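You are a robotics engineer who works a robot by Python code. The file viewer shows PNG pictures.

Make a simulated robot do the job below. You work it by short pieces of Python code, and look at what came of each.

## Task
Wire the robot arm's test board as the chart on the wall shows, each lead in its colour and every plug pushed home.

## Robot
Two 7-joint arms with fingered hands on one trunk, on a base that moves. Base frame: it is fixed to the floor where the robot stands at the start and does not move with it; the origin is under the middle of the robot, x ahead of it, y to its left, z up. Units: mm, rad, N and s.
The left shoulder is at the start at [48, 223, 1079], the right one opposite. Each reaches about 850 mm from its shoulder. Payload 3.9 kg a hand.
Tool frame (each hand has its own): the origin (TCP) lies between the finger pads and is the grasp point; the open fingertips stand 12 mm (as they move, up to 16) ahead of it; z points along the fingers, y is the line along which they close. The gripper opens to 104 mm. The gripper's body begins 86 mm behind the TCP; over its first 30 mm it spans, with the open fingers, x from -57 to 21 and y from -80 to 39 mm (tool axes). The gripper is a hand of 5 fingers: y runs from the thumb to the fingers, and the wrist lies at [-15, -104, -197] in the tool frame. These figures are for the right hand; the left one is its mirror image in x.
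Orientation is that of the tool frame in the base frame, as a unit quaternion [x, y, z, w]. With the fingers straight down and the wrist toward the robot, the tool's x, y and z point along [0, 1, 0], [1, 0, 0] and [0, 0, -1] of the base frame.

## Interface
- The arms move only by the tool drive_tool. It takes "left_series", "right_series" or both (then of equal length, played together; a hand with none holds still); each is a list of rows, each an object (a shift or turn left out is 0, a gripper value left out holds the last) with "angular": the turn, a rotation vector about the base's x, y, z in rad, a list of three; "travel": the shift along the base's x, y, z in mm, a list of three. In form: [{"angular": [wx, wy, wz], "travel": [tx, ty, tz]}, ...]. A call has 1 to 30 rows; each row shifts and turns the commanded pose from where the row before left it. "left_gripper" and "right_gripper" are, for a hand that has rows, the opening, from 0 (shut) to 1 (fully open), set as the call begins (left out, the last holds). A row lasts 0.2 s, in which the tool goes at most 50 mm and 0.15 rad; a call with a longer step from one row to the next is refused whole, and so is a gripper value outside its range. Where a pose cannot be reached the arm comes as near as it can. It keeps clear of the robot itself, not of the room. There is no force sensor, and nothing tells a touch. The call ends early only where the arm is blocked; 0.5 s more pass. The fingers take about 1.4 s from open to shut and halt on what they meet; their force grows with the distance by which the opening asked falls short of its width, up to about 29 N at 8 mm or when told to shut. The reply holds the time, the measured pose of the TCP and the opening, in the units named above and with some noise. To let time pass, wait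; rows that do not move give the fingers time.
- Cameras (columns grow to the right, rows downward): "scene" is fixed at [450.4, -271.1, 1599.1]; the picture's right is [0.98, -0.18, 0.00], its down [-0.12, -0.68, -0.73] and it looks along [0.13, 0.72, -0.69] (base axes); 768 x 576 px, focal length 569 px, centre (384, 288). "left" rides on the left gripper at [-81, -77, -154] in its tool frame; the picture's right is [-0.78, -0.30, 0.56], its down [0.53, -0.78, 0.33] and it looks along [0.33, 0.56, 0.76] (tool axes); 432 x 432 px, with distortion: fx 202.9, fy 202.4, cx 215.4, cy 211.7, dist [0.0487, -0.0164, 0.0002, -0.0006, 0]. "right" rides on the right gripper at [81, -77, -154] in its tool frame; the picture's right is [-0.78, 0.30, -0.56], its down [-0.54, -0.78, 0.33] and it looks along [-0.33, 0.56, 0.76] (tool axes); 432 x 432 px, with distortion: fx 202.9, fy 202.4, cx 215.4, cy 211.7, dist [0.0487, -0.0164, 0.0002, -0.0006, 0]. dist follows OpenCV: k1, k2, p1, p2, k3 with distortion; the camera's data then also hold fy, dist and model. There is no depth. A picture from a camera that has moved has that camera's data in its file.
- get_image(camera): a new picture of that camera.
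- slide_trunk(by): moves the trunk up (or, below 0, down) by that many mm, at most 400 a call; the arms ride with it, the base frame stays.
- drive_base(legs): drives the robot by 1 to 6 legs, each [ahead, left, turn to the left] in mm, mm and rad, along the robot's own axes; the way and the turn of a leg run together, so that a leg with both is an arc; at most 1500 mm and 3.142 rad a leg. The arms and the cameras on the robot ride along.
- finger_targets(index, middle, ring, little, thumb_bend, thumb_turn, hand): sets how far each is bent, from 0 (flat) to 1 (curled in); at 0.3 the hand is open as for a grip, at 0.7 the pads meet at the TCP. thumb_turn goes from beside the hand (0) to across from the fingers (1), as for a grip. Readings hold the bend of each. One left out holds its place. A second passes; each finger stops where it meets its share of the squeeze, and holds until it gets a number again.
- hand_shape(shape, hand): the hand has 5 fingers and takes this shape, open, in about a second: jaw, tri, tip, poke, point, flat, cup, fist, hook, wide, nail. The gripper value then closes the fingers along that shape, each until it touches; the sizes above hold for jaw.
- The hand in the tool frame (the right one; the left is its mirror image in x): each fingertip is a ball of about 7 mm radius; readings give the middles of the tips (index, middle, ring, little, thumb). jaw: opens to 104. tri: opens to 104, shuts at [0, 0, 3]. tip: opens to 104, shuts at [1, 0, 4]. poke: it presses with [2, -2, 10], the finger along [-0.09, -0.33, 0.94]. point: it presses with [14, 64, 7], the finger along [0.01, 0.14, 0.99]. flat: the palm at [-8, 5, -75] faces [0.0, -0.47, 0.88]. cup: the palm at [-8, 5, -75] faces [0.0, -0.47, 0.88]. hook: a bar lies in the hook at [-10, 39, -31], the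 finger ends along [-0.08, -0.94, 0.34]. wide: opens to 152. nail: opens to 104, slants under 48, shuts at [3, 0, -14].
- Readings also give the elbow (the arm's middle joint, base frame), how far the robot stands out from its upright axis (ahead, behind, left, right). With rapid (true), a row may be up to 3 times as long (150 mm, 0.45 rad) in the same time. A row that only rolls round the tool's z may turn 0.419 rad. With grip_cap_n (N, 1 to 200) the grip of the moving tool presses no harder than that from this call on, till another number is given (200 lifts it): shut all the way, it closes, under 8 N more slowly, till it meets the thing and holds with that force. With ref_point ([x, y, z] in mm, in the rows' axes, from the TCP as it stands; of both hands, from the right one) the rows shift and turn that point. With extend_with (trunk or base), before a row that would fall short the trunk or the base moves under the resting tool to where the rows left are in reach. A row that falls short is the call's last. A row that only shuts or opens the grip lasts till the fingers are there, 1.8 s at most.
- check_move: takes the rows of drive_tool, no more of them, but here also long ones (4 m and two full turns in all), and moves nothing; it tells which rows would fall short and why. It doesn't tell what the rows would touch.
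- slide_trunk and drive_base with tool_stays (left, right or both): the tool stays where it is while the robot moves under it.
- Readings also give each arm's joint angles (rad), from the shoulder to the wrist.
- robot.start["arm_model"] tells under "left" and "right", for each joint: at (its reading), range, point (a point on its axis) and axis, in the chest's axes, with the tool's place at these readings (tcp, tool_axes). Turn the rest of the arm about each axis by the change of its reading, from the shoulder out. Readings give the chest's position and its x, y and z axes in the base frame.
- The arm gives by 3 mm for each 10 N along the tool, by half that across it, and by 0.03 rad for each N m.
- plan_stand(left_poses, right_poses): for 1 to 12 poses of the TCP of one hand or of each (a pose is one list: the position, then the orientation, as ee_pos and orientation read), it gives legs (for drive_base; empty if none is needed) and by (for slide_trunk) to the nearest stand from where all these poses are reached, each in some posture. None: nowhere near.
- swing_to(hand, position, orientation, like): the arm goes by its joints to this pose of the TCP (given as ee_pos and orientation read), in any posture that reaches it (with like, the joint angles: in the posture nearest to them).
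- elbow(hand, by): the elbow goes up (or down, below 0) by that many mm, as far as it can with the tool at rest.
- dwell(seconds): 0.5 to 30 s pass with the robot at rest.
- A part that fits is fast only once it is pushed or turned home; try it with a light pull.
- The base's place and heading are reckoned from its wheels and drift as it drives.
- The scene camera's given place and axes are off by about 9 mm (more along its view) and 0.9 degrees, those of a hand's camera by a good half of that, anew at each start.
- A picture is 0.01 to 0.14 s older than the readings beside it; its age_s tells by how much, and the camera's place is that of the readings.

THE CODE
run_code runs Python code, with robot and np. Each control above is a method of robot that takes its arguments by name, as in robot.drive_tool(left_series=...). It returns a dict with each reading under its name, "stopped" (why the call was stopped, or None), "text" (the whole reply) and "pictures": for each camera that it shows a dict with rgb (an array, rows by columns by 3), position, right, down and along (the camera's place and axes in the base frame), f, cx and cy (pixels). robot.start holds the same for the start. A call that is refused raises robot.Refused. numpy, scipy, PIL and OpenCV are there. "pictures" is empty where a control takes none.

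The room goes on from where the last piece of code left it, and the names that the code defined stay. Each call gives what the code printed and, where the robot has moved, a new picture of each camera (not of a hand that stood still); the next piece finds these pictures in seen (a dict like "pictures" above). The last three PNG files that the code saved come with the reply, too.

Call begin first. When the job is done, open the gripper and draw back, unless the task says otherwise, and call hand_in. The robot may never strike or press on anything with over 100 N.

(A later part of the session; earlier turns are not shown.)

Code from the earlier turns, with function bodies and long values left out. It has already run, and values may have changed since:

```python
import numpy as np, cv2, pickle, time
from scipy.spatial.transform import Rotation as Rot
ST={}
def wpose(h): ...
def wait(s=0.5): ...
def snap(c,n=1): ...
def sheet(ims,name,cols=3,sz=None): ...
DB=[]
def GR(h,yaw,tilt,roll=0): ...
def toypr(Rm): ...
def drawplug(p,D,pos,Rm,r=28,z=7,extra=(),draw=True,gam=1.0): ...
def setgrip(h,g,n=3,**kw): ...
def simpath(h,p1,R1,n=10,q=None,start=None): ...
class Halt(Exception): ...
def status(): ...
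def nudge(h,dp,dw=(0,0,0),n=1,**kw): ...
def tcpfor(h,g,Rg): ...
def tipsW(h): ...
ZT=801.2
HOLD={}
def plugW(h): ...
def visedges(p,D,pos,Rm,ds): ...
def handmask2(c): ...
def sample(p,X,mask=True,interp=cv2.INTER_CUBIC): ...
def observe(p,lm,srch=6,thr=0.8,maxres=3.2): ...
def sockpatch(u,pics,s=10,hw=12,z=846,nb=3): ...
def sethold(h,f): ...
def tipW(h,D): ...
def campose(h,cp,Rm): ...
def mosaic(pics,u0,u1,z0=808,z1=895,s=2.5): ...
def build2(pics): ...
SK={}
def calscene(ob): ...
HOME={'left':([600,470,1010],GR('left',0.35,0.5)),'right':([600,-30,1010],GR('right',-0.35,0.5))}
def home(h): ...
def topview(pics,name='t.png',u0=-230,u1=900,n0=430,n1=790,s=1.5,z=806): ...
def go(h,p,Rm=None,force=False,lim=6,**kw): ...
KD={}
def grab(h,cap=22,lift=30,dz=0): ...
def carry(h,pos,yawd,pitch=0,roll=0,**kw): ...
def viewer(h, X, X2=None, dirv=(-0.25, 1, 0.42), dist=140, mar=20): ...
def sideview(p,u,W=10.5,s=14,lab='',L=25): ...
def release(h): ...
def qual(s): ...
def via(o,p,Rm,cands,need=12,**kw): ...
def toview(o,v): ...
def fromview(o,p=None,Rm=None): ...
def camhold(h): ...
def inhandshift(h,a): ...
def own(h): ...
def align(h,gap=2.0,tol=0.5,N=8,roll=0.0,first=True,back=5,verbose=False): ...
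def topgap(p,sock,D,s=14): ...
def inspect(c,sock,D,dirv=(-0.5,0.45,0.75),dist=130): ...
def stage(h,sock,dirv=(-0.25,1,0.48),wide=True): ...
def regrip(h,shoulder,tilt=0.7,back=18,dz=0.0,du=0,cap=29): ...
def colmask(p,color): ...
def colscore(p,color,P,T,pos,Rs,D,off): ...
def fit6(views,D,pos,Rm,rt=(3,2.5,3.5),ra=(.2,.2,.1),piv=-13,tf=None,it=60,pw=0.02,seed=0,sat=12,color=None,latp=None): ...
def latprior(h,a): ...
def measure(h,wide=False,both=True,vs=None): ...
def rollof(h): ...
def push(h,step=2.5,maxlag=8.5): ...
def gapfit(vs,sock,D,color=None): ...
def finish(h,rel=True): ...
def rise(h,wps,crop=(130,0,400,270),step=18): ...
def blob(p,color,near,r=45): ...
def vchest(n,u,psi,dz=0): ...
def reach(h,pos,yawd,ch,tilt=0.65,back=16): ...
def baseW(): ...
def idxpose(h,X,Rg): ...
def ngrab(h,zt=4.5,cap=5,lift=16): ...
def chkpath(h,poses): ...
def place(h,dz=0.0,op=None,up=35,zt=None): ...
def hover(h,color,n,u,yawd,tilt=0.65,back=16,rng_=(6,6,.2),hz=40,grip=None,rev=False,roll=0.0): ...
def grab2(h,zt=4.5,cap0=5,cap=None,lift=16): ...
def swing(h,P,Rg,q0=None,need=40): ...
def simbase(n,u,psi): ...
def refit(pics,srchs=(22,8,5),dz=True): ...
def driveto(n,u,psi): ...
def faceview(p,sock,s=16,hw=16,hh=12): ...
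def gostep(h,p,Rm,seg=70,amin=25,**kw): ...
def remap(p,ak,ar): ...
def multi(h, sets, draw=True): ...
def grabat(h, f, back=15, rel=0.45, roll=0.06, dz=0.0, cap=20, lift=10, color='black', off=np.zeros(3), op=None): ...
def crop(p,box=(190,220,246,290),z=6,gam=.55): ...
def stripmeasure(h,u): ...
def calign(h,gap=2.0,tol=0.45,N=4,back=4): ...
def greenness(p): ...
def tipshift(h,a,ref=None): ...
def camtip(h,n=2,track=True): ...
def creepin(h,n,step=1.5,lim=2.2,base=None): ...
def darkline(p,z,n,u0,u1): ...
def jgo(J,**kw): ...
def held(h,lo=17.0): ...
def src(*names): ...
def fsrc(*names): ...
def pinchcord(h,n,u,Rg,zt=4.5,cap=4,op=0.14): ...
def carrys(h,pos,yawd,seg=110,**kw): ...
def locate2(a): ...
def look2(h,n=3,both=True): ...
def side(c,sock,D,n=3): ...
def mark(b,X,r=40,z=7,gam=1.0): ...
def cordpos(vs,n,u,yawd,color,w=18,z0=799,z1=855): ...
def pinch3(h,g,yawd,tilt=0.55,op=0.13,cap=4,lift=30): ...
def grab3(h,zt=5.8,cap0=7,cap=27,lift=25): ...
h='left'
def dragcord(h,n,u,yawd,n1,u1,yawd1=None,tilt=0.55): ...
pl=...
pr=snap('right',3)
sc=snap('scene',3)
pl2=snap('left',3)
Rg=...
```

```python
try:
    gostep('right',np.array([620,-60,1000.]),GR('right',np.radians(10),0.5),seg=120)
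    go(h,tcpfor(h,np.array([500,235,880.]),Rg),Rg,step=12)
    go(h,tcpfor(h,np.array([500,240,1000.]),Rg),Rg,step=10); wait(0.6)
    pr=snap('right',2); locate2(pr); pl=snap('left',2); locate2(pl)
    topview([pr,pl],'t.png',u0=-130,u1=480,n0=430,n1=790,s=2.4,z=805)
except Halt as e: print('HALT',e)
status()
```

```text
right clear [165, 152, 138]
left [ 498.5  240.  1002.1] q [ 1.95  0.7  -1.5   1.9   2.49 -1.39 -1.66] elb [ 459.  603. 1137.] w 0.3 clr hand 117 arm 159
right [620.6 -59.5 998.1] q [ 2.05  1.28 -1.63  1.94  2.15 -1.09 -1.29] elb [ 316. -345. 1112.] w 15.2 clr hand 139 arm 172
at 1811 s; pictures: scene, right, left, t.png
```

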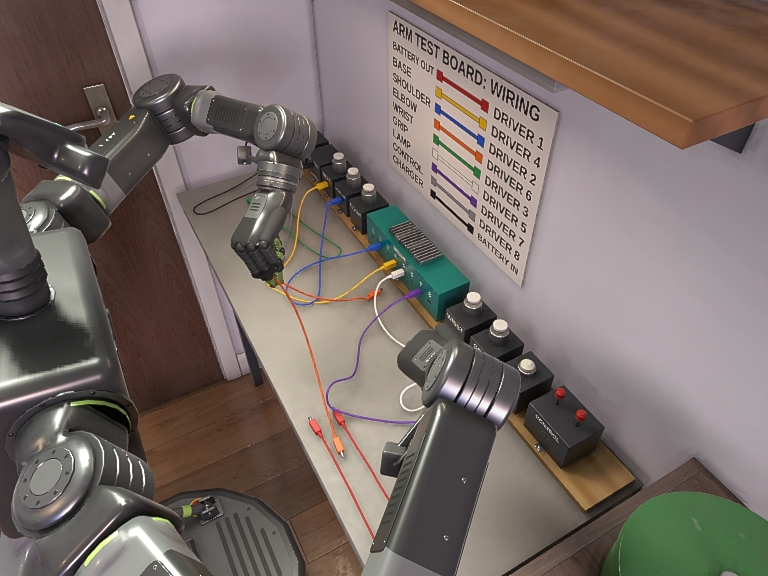

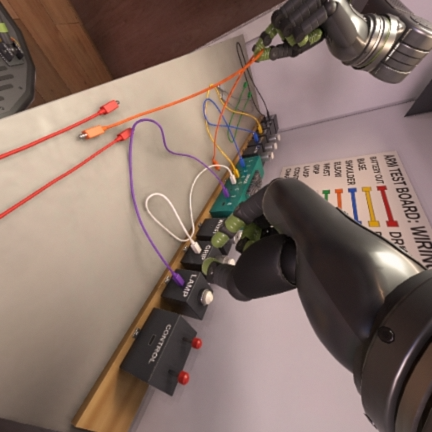

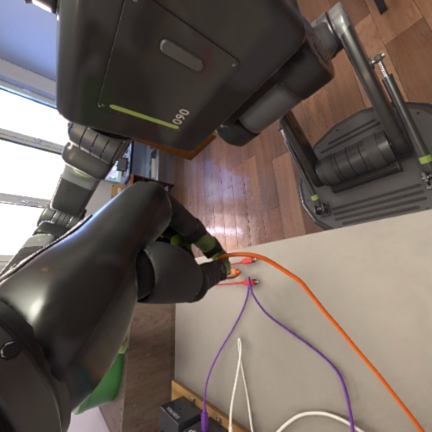

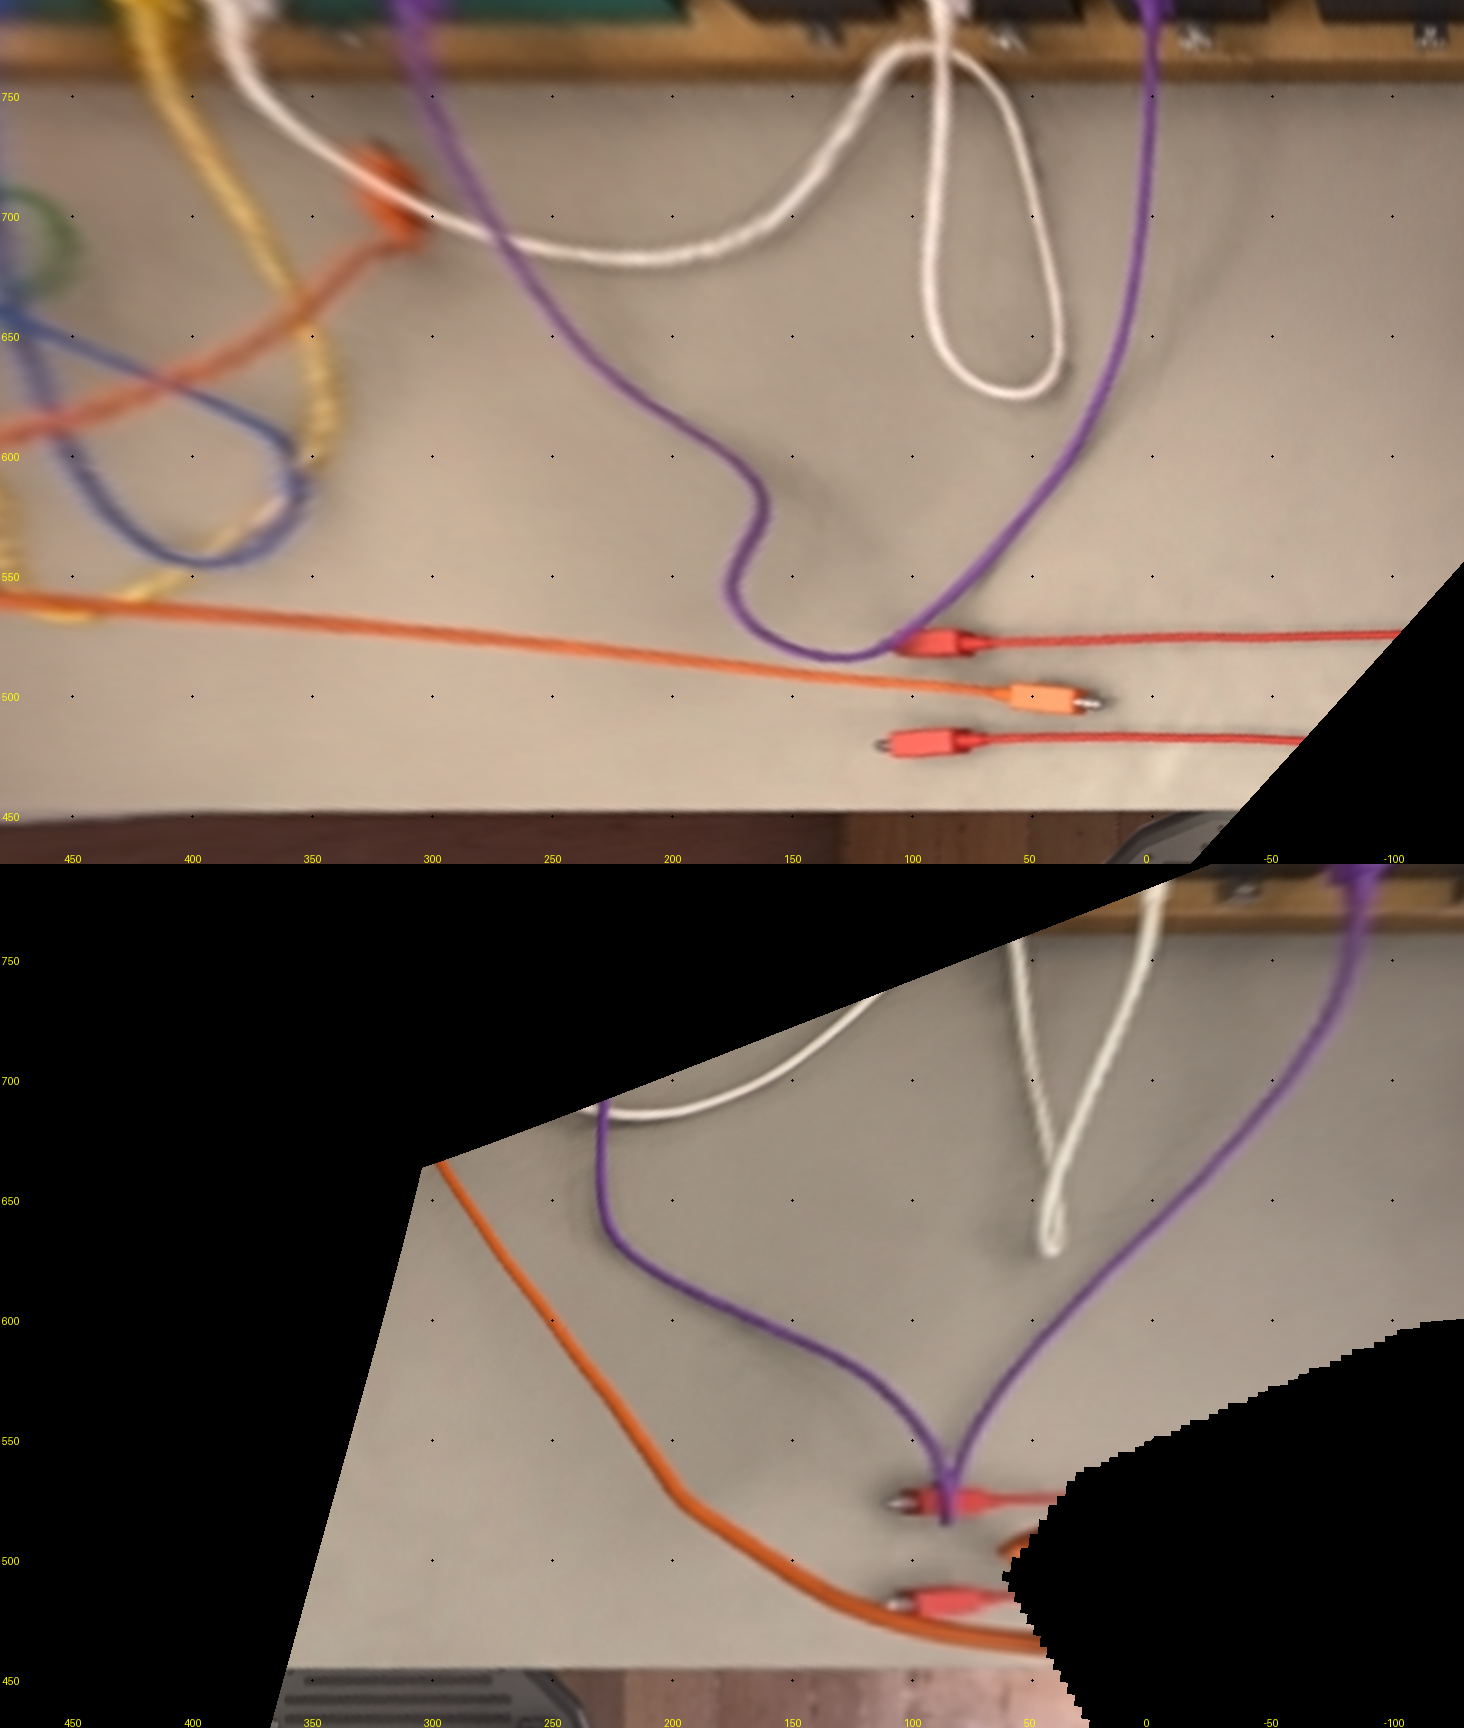

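```python
try:
    go(h,tcpfor(h,np.array([495,250,1062.]),Rg),Rg,step=7); wait(0.6)
    pr=snap('right',2); locate2(pr); pl=snap('left',2); locate2(pl)
    topview([pr],'t.png',u0=-130,u1=480,n0=430,n1=790,s=2.4,z=805)
except Halt as e: print('HALT',e)
status()
```

```text
left [ 489.6  248.7 1065.2] q [ 2.02  0.69 -1.41  1.84  2.58 -1.49 -1.59] elb [ 453.  604. 1165.] w 0.3 clr hand 72 arm 127
right [620.4 -59.  998.4] q [ 2.03  1.28 -1.63  1.94  2.14 -1.08 -1.3 ] elb [ 313. -345. 1114.] w 15.2 clr hand 139 arm 173
at 1815 s; pictures: scene, left, t.png
```

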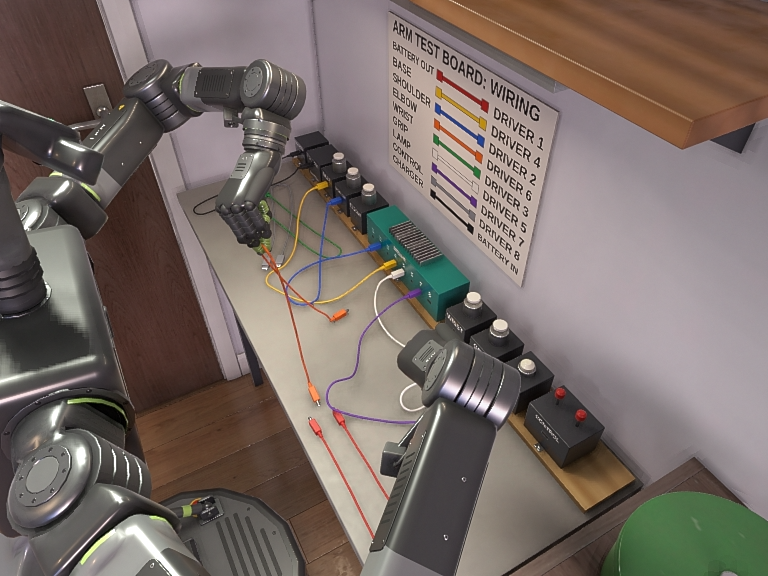

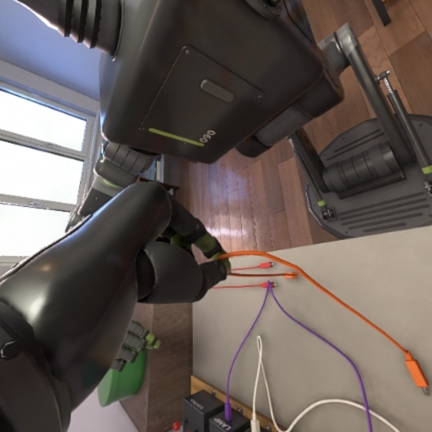

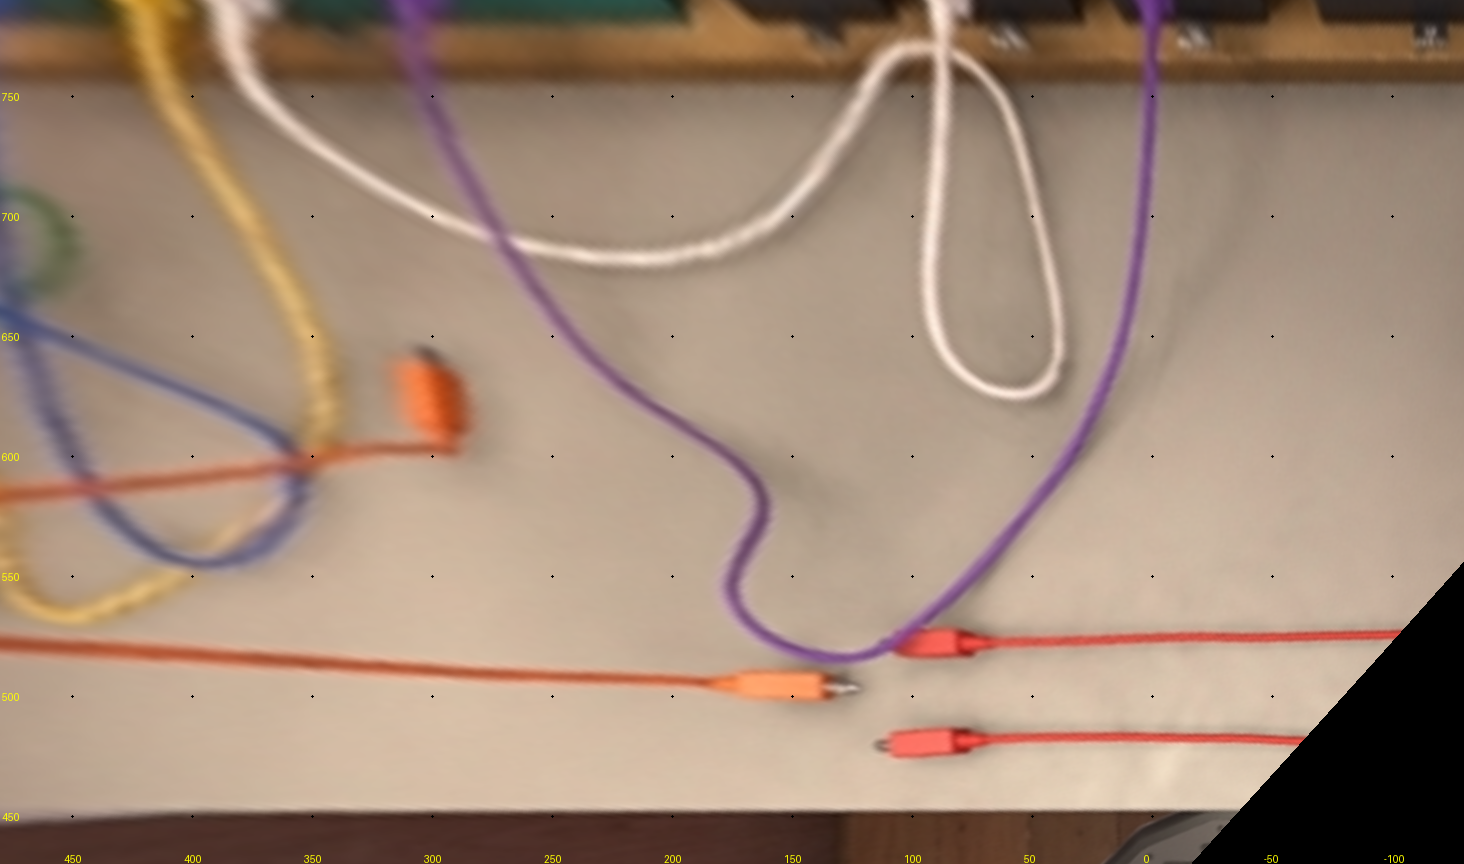

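```python
try:
    W_=[np.array(x,float) for x in [(497,370,1010),(497,450,930),(497,490,860),(497,497,815)]]
    Rg2=GR(h,np.radians(-68),0.3,-0.03)
    r=chkpath(h,[(tcpfor(h,w,Rg2),Rg2) for w in W_]); print(r)
    q=None; st=None
    for w in W_:
        s=simpath(h,tcpfor(h,w,Rg2),Rg2,q=q,start=st); q=s['q']; st=(tcpfor(h,w,Rg2),Rg2); print({k:v for k,v in s.items() if k!='q'},q.round(2))
except Halt as e: print('HALT',e)
```

```text
every row is in reach
{'hand': 76, 'tips': 201, 'arm': 123, 'pair': 252, 'err': 0.0} [ 1.92  1.01 -1.45  1.91  2.52 -1.68 -1.79]
{'hand': 114, 'tips': 121, 'arm': 80, 'pair': 354, 'err': 0.0} [ 1.77  1.22 -1.53  1.9   2.37 -1.73 -2.07]
{'hand': 67, 'tips': 51, 'arm': 68, 'pair': 428, 'err': 0.001} [ 1.65  1.28 -1.6   1.85  2.24 -1.69 -2.28]
{'hand': 22, 'tips': 6, 'arm': 67, 'pair': 474, 'err': 0.0} [ 1.57  1.28 -1.65  1.81  2.18 -1.62 -2.37]
at 1815 s; pictures: scene
```

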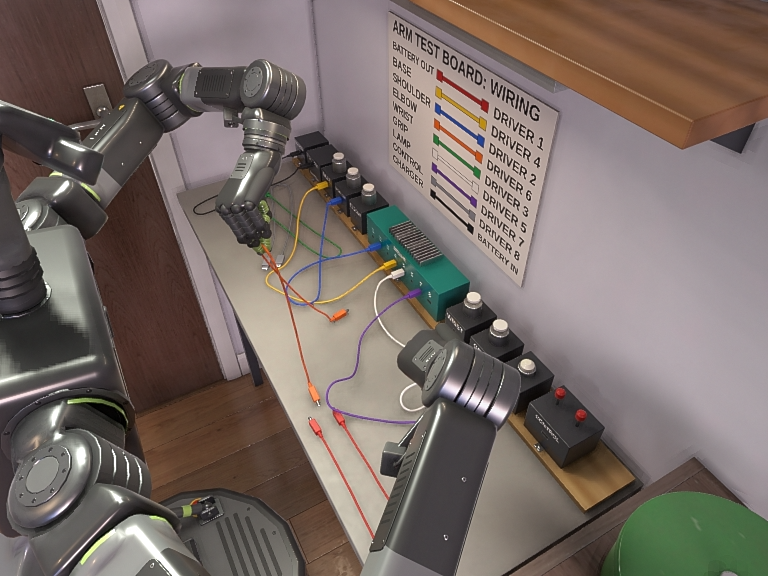

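```python
try:
    for w in W_: go(h,tcpfor(h,w,Rg2),Rg2,step=14,lim=0)
    setgrip(h,0.13,6); nudge(h,[0,0,45],n=4)
    gostep('left',np.array([590,380,940.]),GR('left',0,0.45),seg=100); wait(0.6)
    pr=snap('right',2); locate2(pr); pl=snap('left',2); locate2(pl)
    topview([pl],'t.png',u0=0,u1=600,n0=430,n1=790,s=2.8,z=805)
except Halt as e: print('HALT',e)
status()
```

```text
left clear [63, 62, 63, 66, 74]
left [591.  379.2 942.1] q [ 1.76  1.25 -1.48  2.18  1.77 -0.92 -0.82] elb [ 322.  715. 1092.] w 15.2 clr hand 143 arm 74
right [619.3 -57.8 999.7] q [ 2.02  1.28 -1.62  1.94  2.14 -1.08 -1.3 ] elb [ 312. -346. 1114.] w 15.2 clr hand 138 arm 173
at 1833 s; pictures: scene, left, t.png
```

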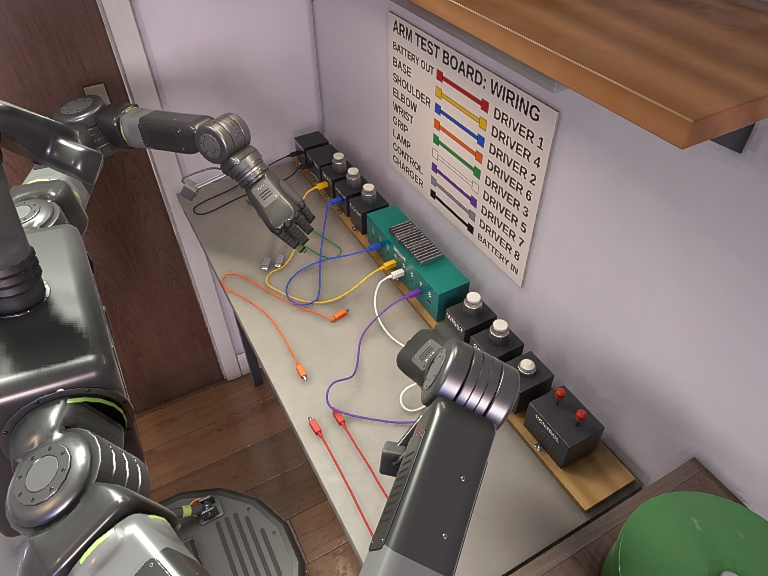

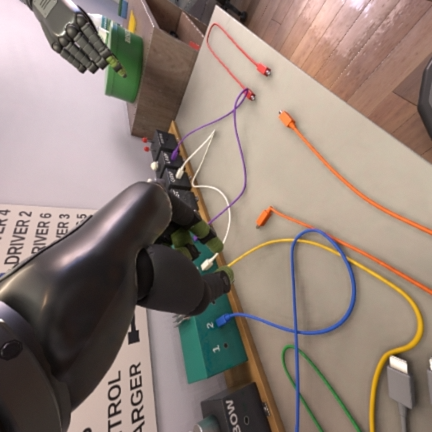

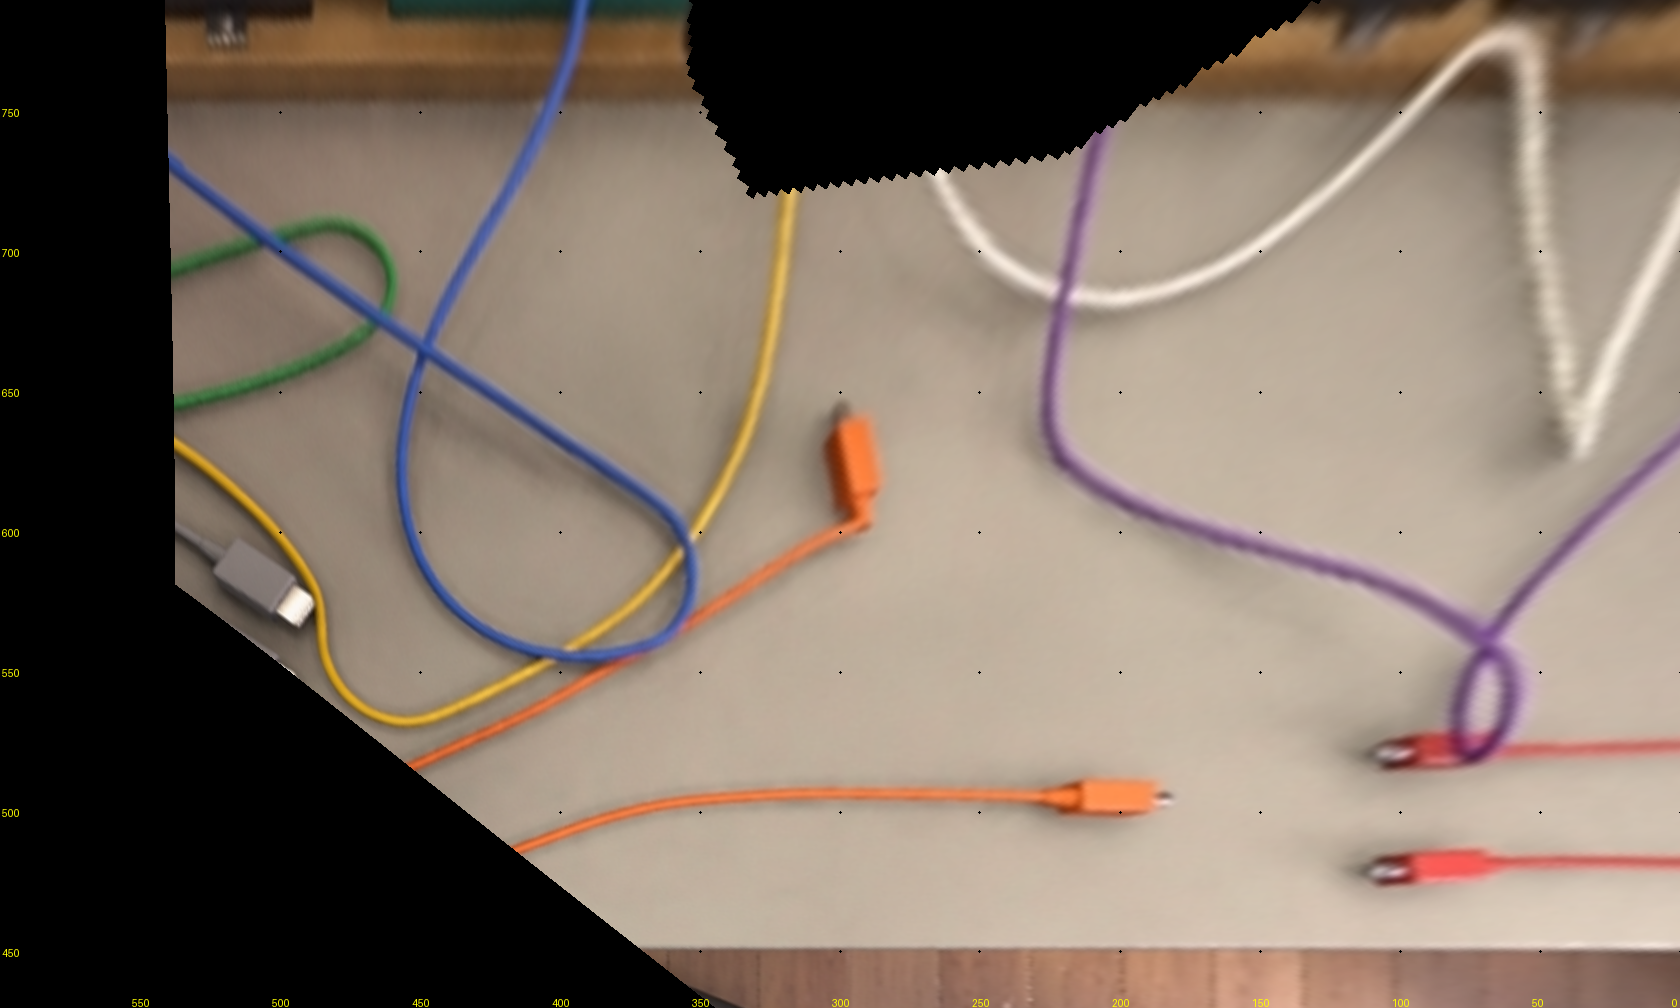

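```python
def grab3(h,cap0=8,cap=29,lift=25):
    k=KD[h]; f=k['f']; Rg=GR(h,f['yaw']+np.pi*k['rev'],k['tilt'],k.get('roll',0)); g=f['pos']+f['R']@[-k['back'],0,0]
    go(h,tcpfor(h,[g[0],g[1],ZT+17],Rg),Rg,step=12,lim=0); t=tipsW(h).mean(0)
    nudge(h,[(g[0]-t[0])*.7,(g[1]-t[1])*.7,ZT+9.5-t[2]],n=3); log=[tipsW(h)[:,2].round(1).tolist()]
    for i in range(5):
        z=tipsW(h)[:,2]
        if i>=2 and z.max()<ZT+8.3: break
        nudge(h,[0,0,-1.3]); log.append(tipsW(h)[:,2].round(1).tolist())
        if i>=3 and np.mean(log[-3])-np.mean(log[-1])<0.6: break
    print('z',log,'tips',tipsW(h).round(1).tolist(),'want',g.round(1))
    setgrip(h,0.0,9,grip_cap_n=cap0); p,Rm=wpose(h); T=tipsW(h); t=T.mean(0); print('closed',ST[h+'_width'],T.round(1).tolist())
    lat=f['R'][:,1]*((t-f['pos'])@f['R'][:,1]); HOLD[h]=[Rm.T@(f['pos']+lat-p),Rm.T@f['R']]
    a=snap(h,2); ims=[drawplug(a,k['D'],*plugW(h),r=36,z=7,gam=.7)]
    if T[:,2].max()>ZT+10.8 or np.linalg.norm(T[0]-T[1])<15: print('DOUBT'); return ims
    nudge(h,[0,0,8],n=2); print('up',ST[h+'_fingertips'][0],ST[h+'_fingertips'][4])
    for c in (16,cap): setgrip(h,0.0,2,grip_cap_n=c)
    nudge(h,[0,0,lift-8],n=3)
    wait(0.5); a=snap(h,2); print('lifted',ST[h+'_width'],ST[h+'_fingertips'][0],ST[h+'_fingertips'][4]); ims.append(drawplug(a,k['D'],*plugW(h),r=36,z=7,gam=.7))
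    return ims
try:
    im=hover(h,'orange',636,298,10,back=15,roll=-0.02); sheet([im],'a.png')
except Halt as e: print('HALT',e)
status()
```

```text
seen [636.  300.7 806.4] 9.4 score 0.37
left [617.  295.4 852. ] q [ 1.56  0.98 -1.65  2.29  0.72 -0.79  0.01] elb [ 399.  670. 1048.] w 21.7 clr hand 52 arm 114
right [ 619.5  -59.2 1000.1] q [ 2.02  1.28 -1.61  1.94  2.14 -1.09 -1.29] elb [ 310. -344. 1112.] w 15.2 clr hand 138 arm 174
at 1837 s; pictures: scene, left, a.png
```

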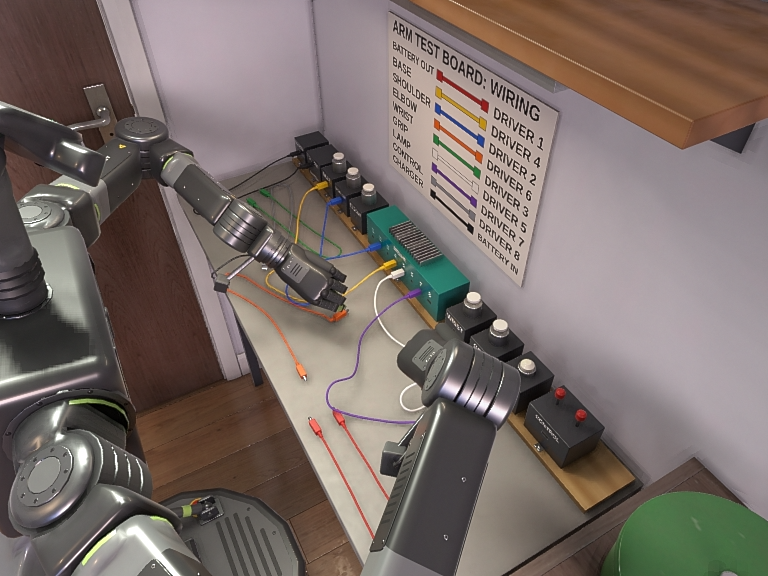

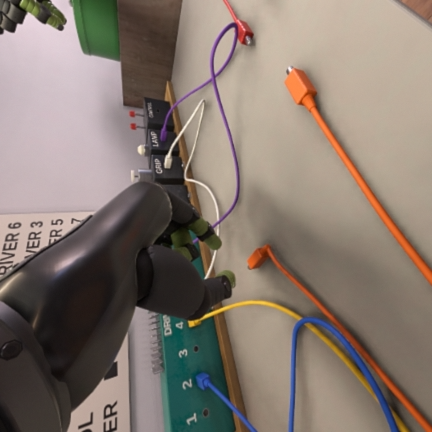

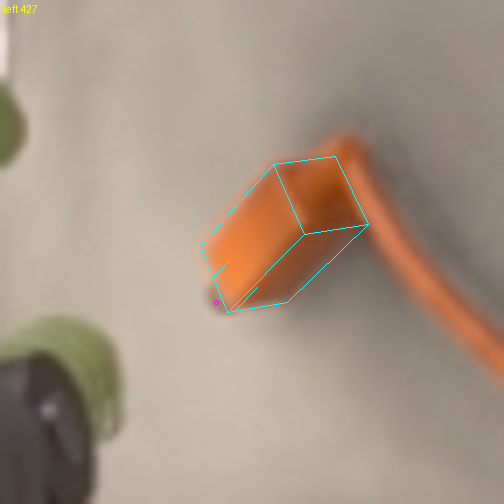

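```python
try:
    ims=grab3(h); sheet(ims,'a.png')
except Halt as e: print('HALT',e)
status()
```

```text
z [[811.1, 810.6], [810.8, 810.3], [809.0, 808.5]] tips [[624.6, 279.6, 809.0], [617.4, 315.8, 808.5]] want [621.2 298.2 806.4]
closed 8.3 [[621.8, 287.8, 808.6], [617.9, 309.2, 810.8]]
up [-0.6, 10.0, 4.2] [0.2, -12.6, 3.4]
lifted 5.6 [-1.8, 9.6, 4.0] [-1.1, -10.8, 3.1]
left [620.8 299.1 836. ] q [ 1.51  0.98 -1.65  2.27  0.68 -0.76  0.  ] elb [ 398.  671. 1039.] w 5.6 clr hand 37 arm 113
right [ 619.5  -59.2 1000.2] q [ 2.02  1.28 -1.61  1.94  2.14 -1.09 -1.29] elb [ 310. -344. 1112.] w 15.2 clr hand 138 arm 174
at 1846 s; pictures: scene, left, a.png
```

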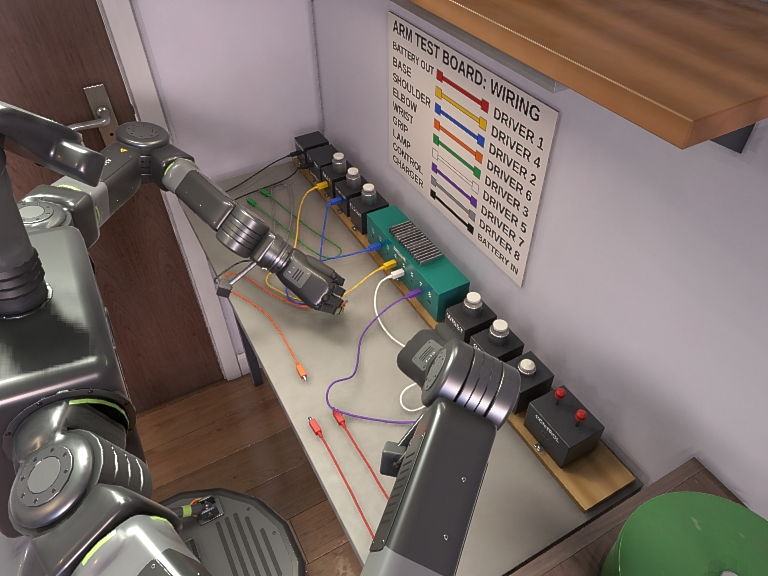

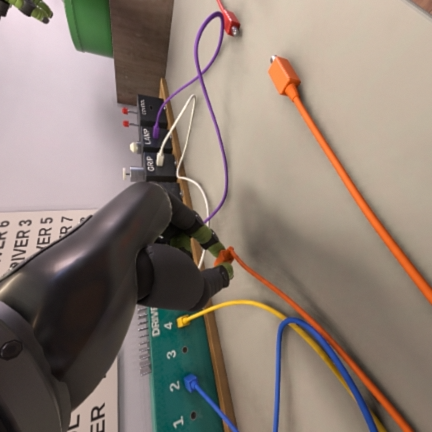

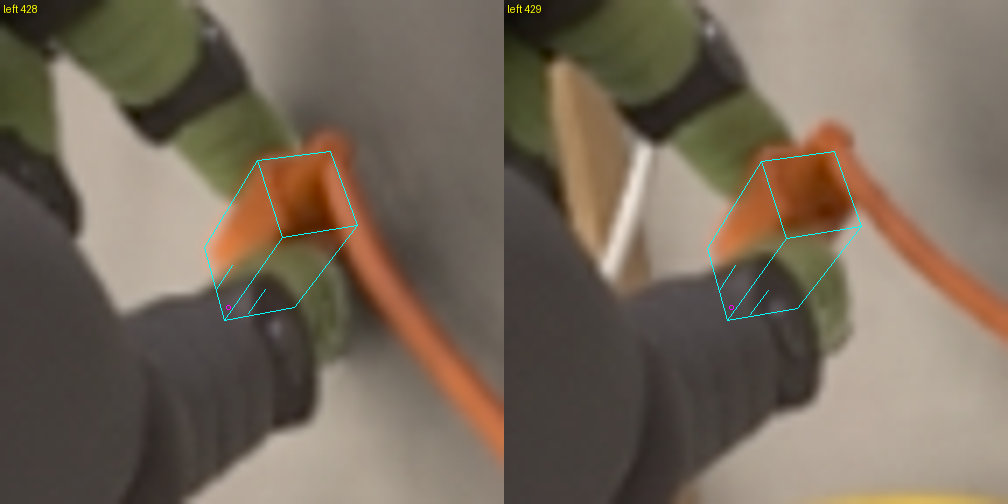

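```python
try:
    carrys(h,(650,280,890),0); print(held(h,15))
    gostep('right',np.array([620,0,1010.]),HOME['right'][1],seg=120)
    ims=stage(h,'d6',dirv=(-0.3,1,0.6)); ims.append(mark(DB[-1],SK['d6'],gam=.75)); D=KD[h]['D']
    align(h,gap=3,roll=rollof(h),tol=1.0,N=3); ims+=measure(h); ims.append(mark(DB[-1],SK['d6'],gam=.75))
    sheet(ims,'a.png',3)
except Halt as e: print('HALT',e)
status()
```

```text
left clear [85]
([-1.8, 9.6, 4.0], [-3.1, -11.1, 2.4])
right clear [146, 156, 163]
{'p': array([835.354, 312.043, 947.12 ]), 'dir': array([-0.16, -0.8 ,  0.58]), 'dist': 158, 'ytr': array([0.57, 0.96, 0.37]), 'uv': (48, 180), 'cost': np.float64(2.3)}
left loc (6, 3.08, 0.1); right loc (4, 1.54, 0.04); tip [759.  271.4 846.4] ypr [ 1.4 -0.5 -7.7] score 0.56 moved [-0.9 -0.5 -0.3] tilt 0.65 pinch in plug [-16.1   0.5   2.2]
left [732.9 270.7 852.2] q [ 1.67  0.76 -1.75  1.78  1.3  -0.51 -0.61] elb [ 449.  622. 1077.] w 5.7 clr hand 27 arm 172
right [836.3 312.1 946.9] q [ 1.41  0.08 -1.04  0.77  2.19 -0.89 -2.12] elb [521. -42. 998.] w 15.2 clr hand 30 arm 81
align [[-1.5, -0.3, -0.6], [-0.8, 0.9, 1.7], [0.6, -0.3, -0.1]] [-0.2  0.3 -7.5]
left loc (5, 3.79, 0.11); right loc (4, 1.62, 0.04); tip [768.4 272.  847. ] ypr [-1.8 -0.1 -4.5] score 0.544 moved [ 0.4 -2.1  0.7] tilt 0.66 pinch in plug [-16.3   0.7   2.3]
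left [741.8 274.1 851.8] q [ 1.67  0.75 -1.74  1.74  1.38 -0.49 -0.73] elb [ 454.  619. 1074.] w 5.6 clr hand 21 arm 174
right [836.3 312.1 946.9] q [ 1.41  0.08 -1.04  0.77  2.19 -0.89 -2.12] elb [521. -42. 998.] w 15.2 clr hand 30 arm 81
at 1866 s; pictures: scene, right, left, a.png
```

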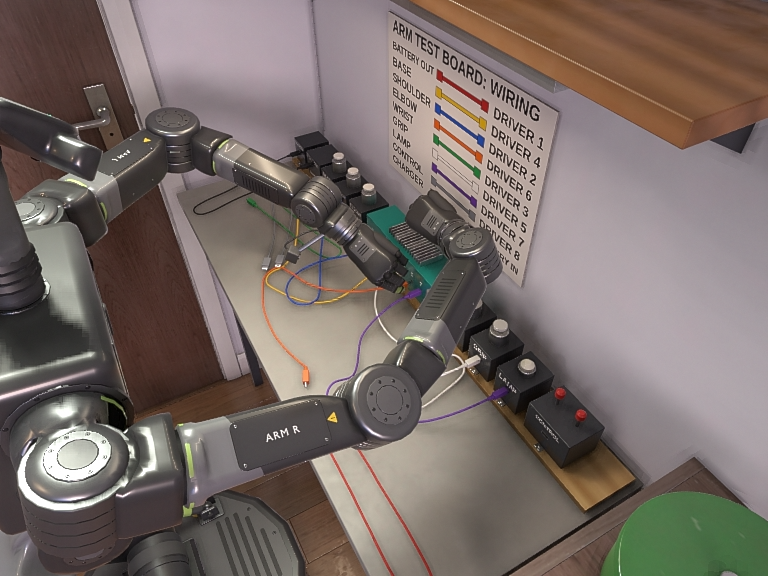

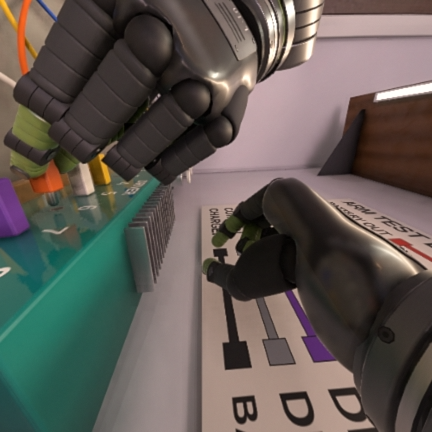

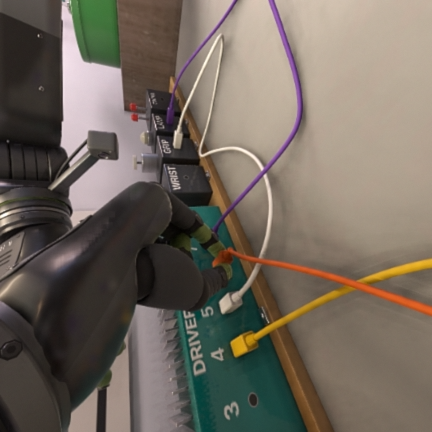

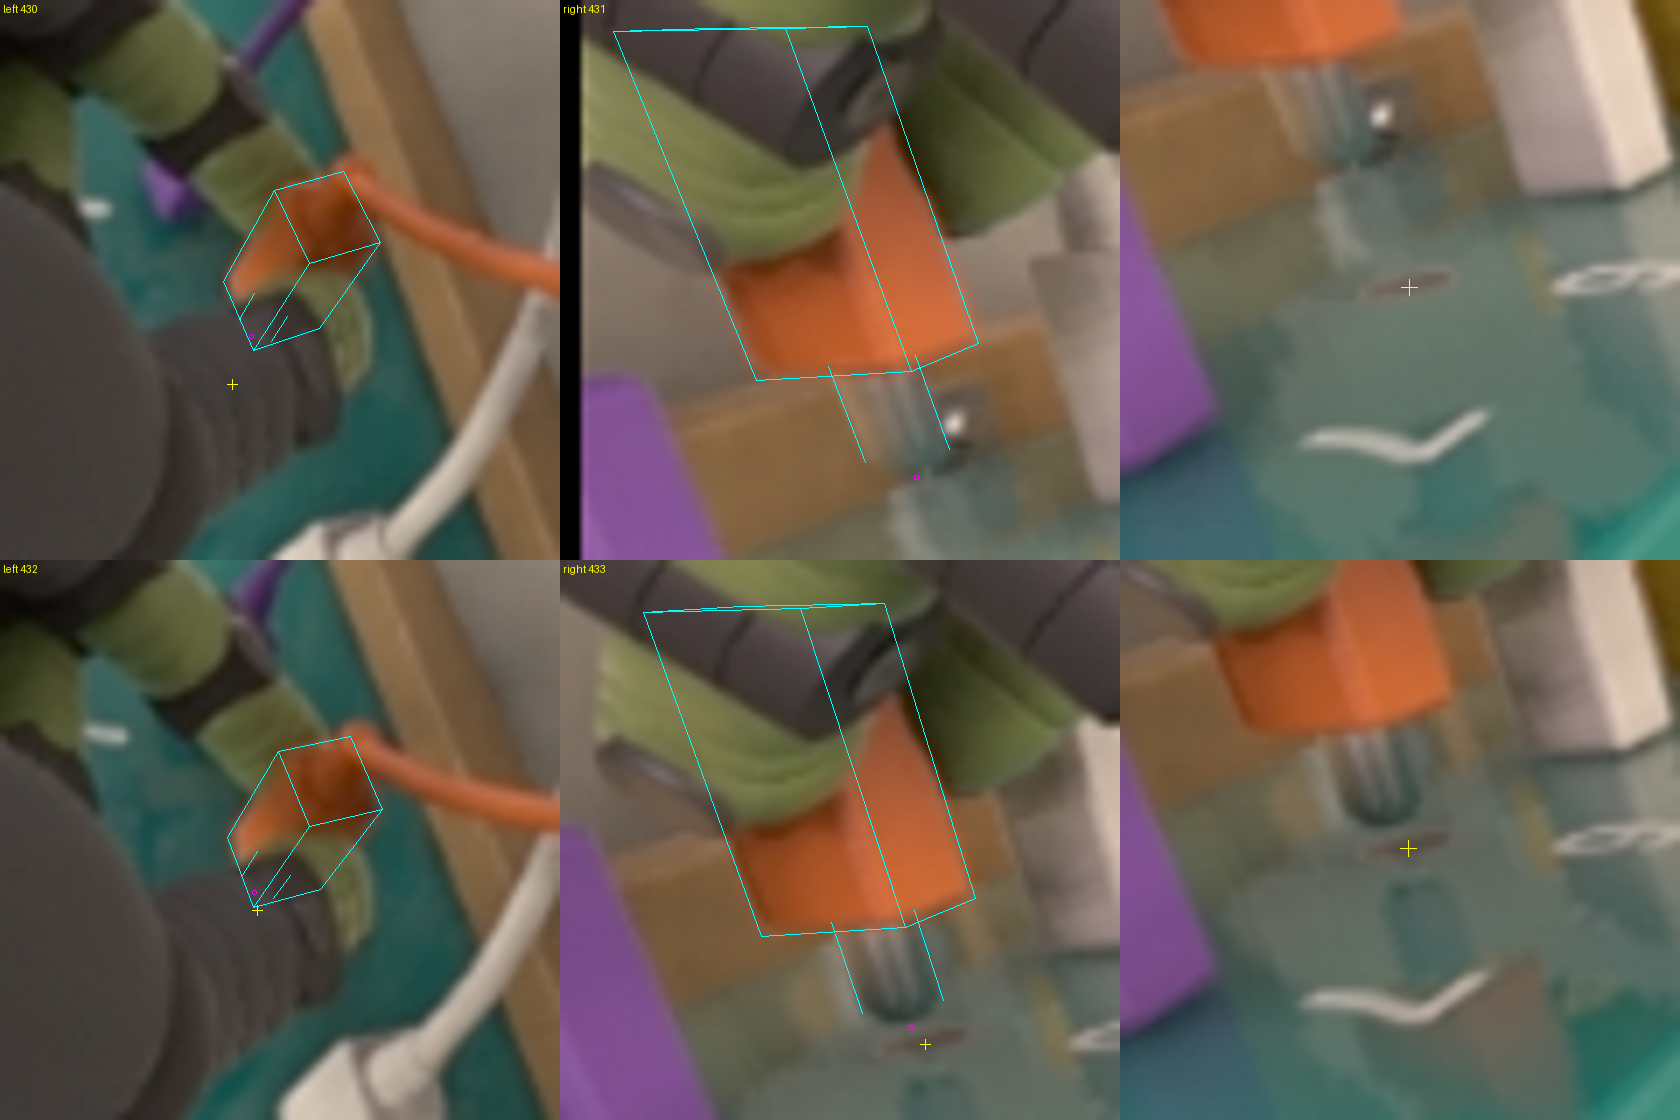

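```python
fsrc('fit6','latprior')
vs=KD[h]['vs']; pos,Rp=plugW(h); res=[]
for r0 in (0,8,16):
    f=fit6(vs,D,pos,Rp@Rot.from_rotvec([np.radians(r0),0,0]).as_matrix(),rt=(2.5,2,2),ra=(.12,.12,.08),piv=-15,color='orange',latp=latprior(h,vs[0]),pw=0.008)
    print(r0,(f['pos']+f['R']@[10,0,0]).round(1),np.degrees(toypr(f['R'])).round(1),f['score']); res.append(f)
sheet([drawplug(p,D,f['pos'],f['R'],r=40,z=7,extra=[SK['d6']],gam=.75) for p in vs for f in res],'a.png',3)
```

```text
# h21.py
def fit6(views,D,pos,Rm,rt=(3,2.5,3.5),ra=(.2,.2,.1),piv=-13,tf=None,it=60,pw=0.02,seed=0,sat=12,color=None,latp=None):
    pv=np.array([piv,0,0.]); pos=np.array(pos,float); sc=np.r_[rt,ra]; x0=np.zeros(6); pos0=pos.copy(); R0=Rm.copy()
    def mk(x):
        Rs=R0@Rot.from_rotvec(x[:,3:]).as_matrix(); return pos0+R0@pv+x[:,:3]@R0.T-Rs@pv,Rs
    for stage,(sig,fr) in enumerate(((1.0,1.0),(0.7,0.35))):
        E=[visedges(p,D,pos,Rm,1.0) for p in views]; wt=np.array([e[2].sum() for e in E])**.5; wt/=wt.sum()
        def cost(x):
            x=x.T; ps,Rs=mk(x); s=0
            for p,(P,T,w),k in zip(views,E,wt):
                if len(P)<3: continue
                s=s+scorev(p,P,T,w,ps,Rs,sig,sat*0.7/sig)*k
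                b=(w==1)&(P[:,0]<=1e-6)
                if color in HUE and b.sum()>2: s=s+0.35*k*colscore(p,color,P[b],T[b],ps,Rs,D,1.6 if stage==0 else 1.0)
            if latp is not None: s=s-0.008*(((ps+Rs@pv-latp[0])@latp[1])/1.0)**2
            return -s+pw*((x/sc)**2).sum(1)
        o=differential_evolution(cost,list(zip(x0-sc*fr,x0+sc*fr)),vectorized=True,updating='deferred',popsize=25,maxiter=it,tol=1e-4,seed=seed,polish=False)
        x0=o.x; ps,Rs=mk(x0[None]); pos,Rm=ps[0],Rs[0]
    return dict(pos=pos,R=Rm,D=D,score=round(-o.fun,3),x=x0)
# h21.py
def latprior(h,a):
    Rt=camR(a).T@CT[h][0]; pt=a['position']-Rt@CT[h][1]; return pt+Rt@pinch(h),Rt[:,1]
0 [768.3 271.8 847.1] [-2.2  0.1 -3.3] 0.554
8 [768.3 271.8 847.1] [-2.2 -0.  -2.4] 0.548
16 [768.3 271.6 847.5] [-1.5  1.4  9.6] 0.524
at 1866 s; pictures: a.png
```

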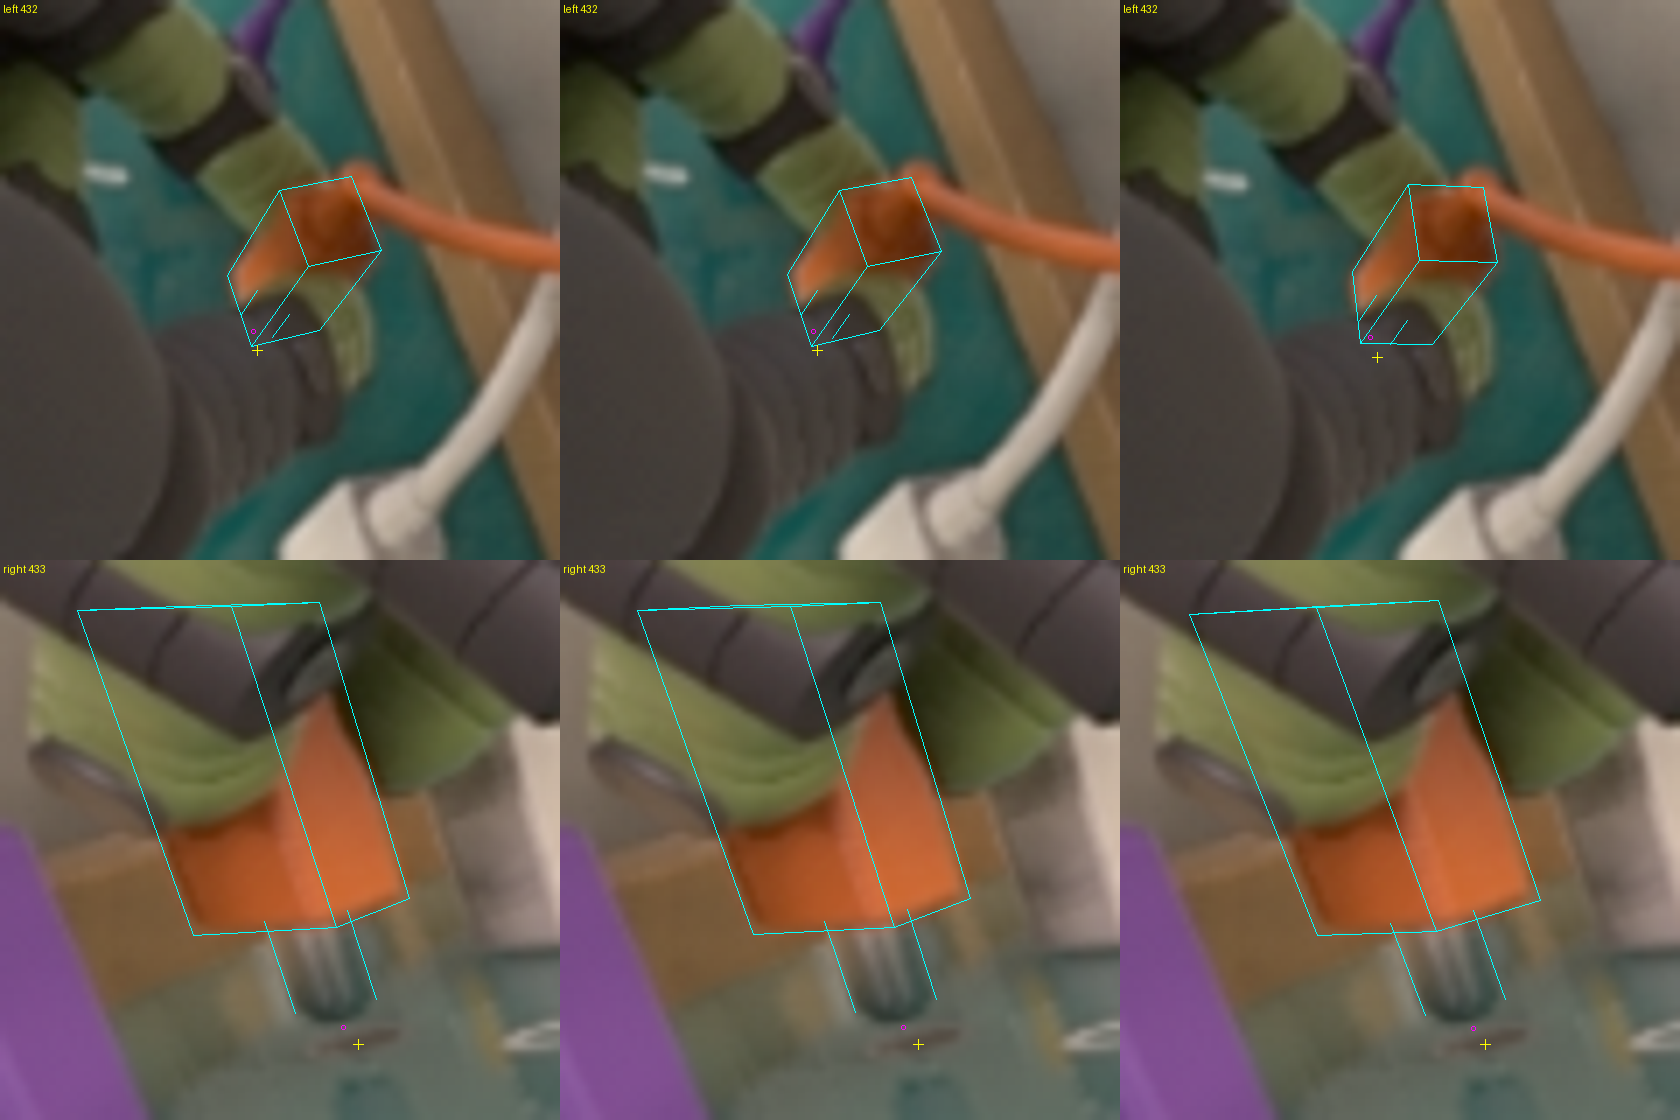

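```python
try:
    sethold(h,res[0])
    align(h,gap=2.5,roll=rollof(h),tol=0.6,N=4); ims=measure(h); ims.append(mark(DB[-1],SK['d6'],r=20,z=14,gam=.75))
    sheet(ims,'a.png',3)
except Halt as e: print('HALT',e)
status()
```

```text
align [[-1.2, -1.2, -0.6], [0.8, 1.3, 0.3], [-0.2, 0.7, 0.0]] [-0.3 -0.  -3.4]
left loc (5, 4.39, 0.1); right loc (4, 1.54, 0.03); tip [766.6 276.  845.8] ypr [ 6.   0.1 -4.4] score 0.463 moved [-1.5  1.2 -0.8] tilt 0.66 pinch in plug [-15.9   0.6   1.9]
left [741.5 276.1 851.3] q [ 1.68  0.75 -1.76  1.76  1.31 -0.49 -0.63] elb [ 453.  619. 1079.] w 6.2 clr hand 20 arm 174
right [836.2 311.6 947.6] q [ 1.41  0.08 -1.04  0.76  2.19 -0.89 -2.13] elb [ 523.  -47. 1004.] w 15.2 clr hand 30 arm 82
at 1872 s; pictures: scene, a.png
```

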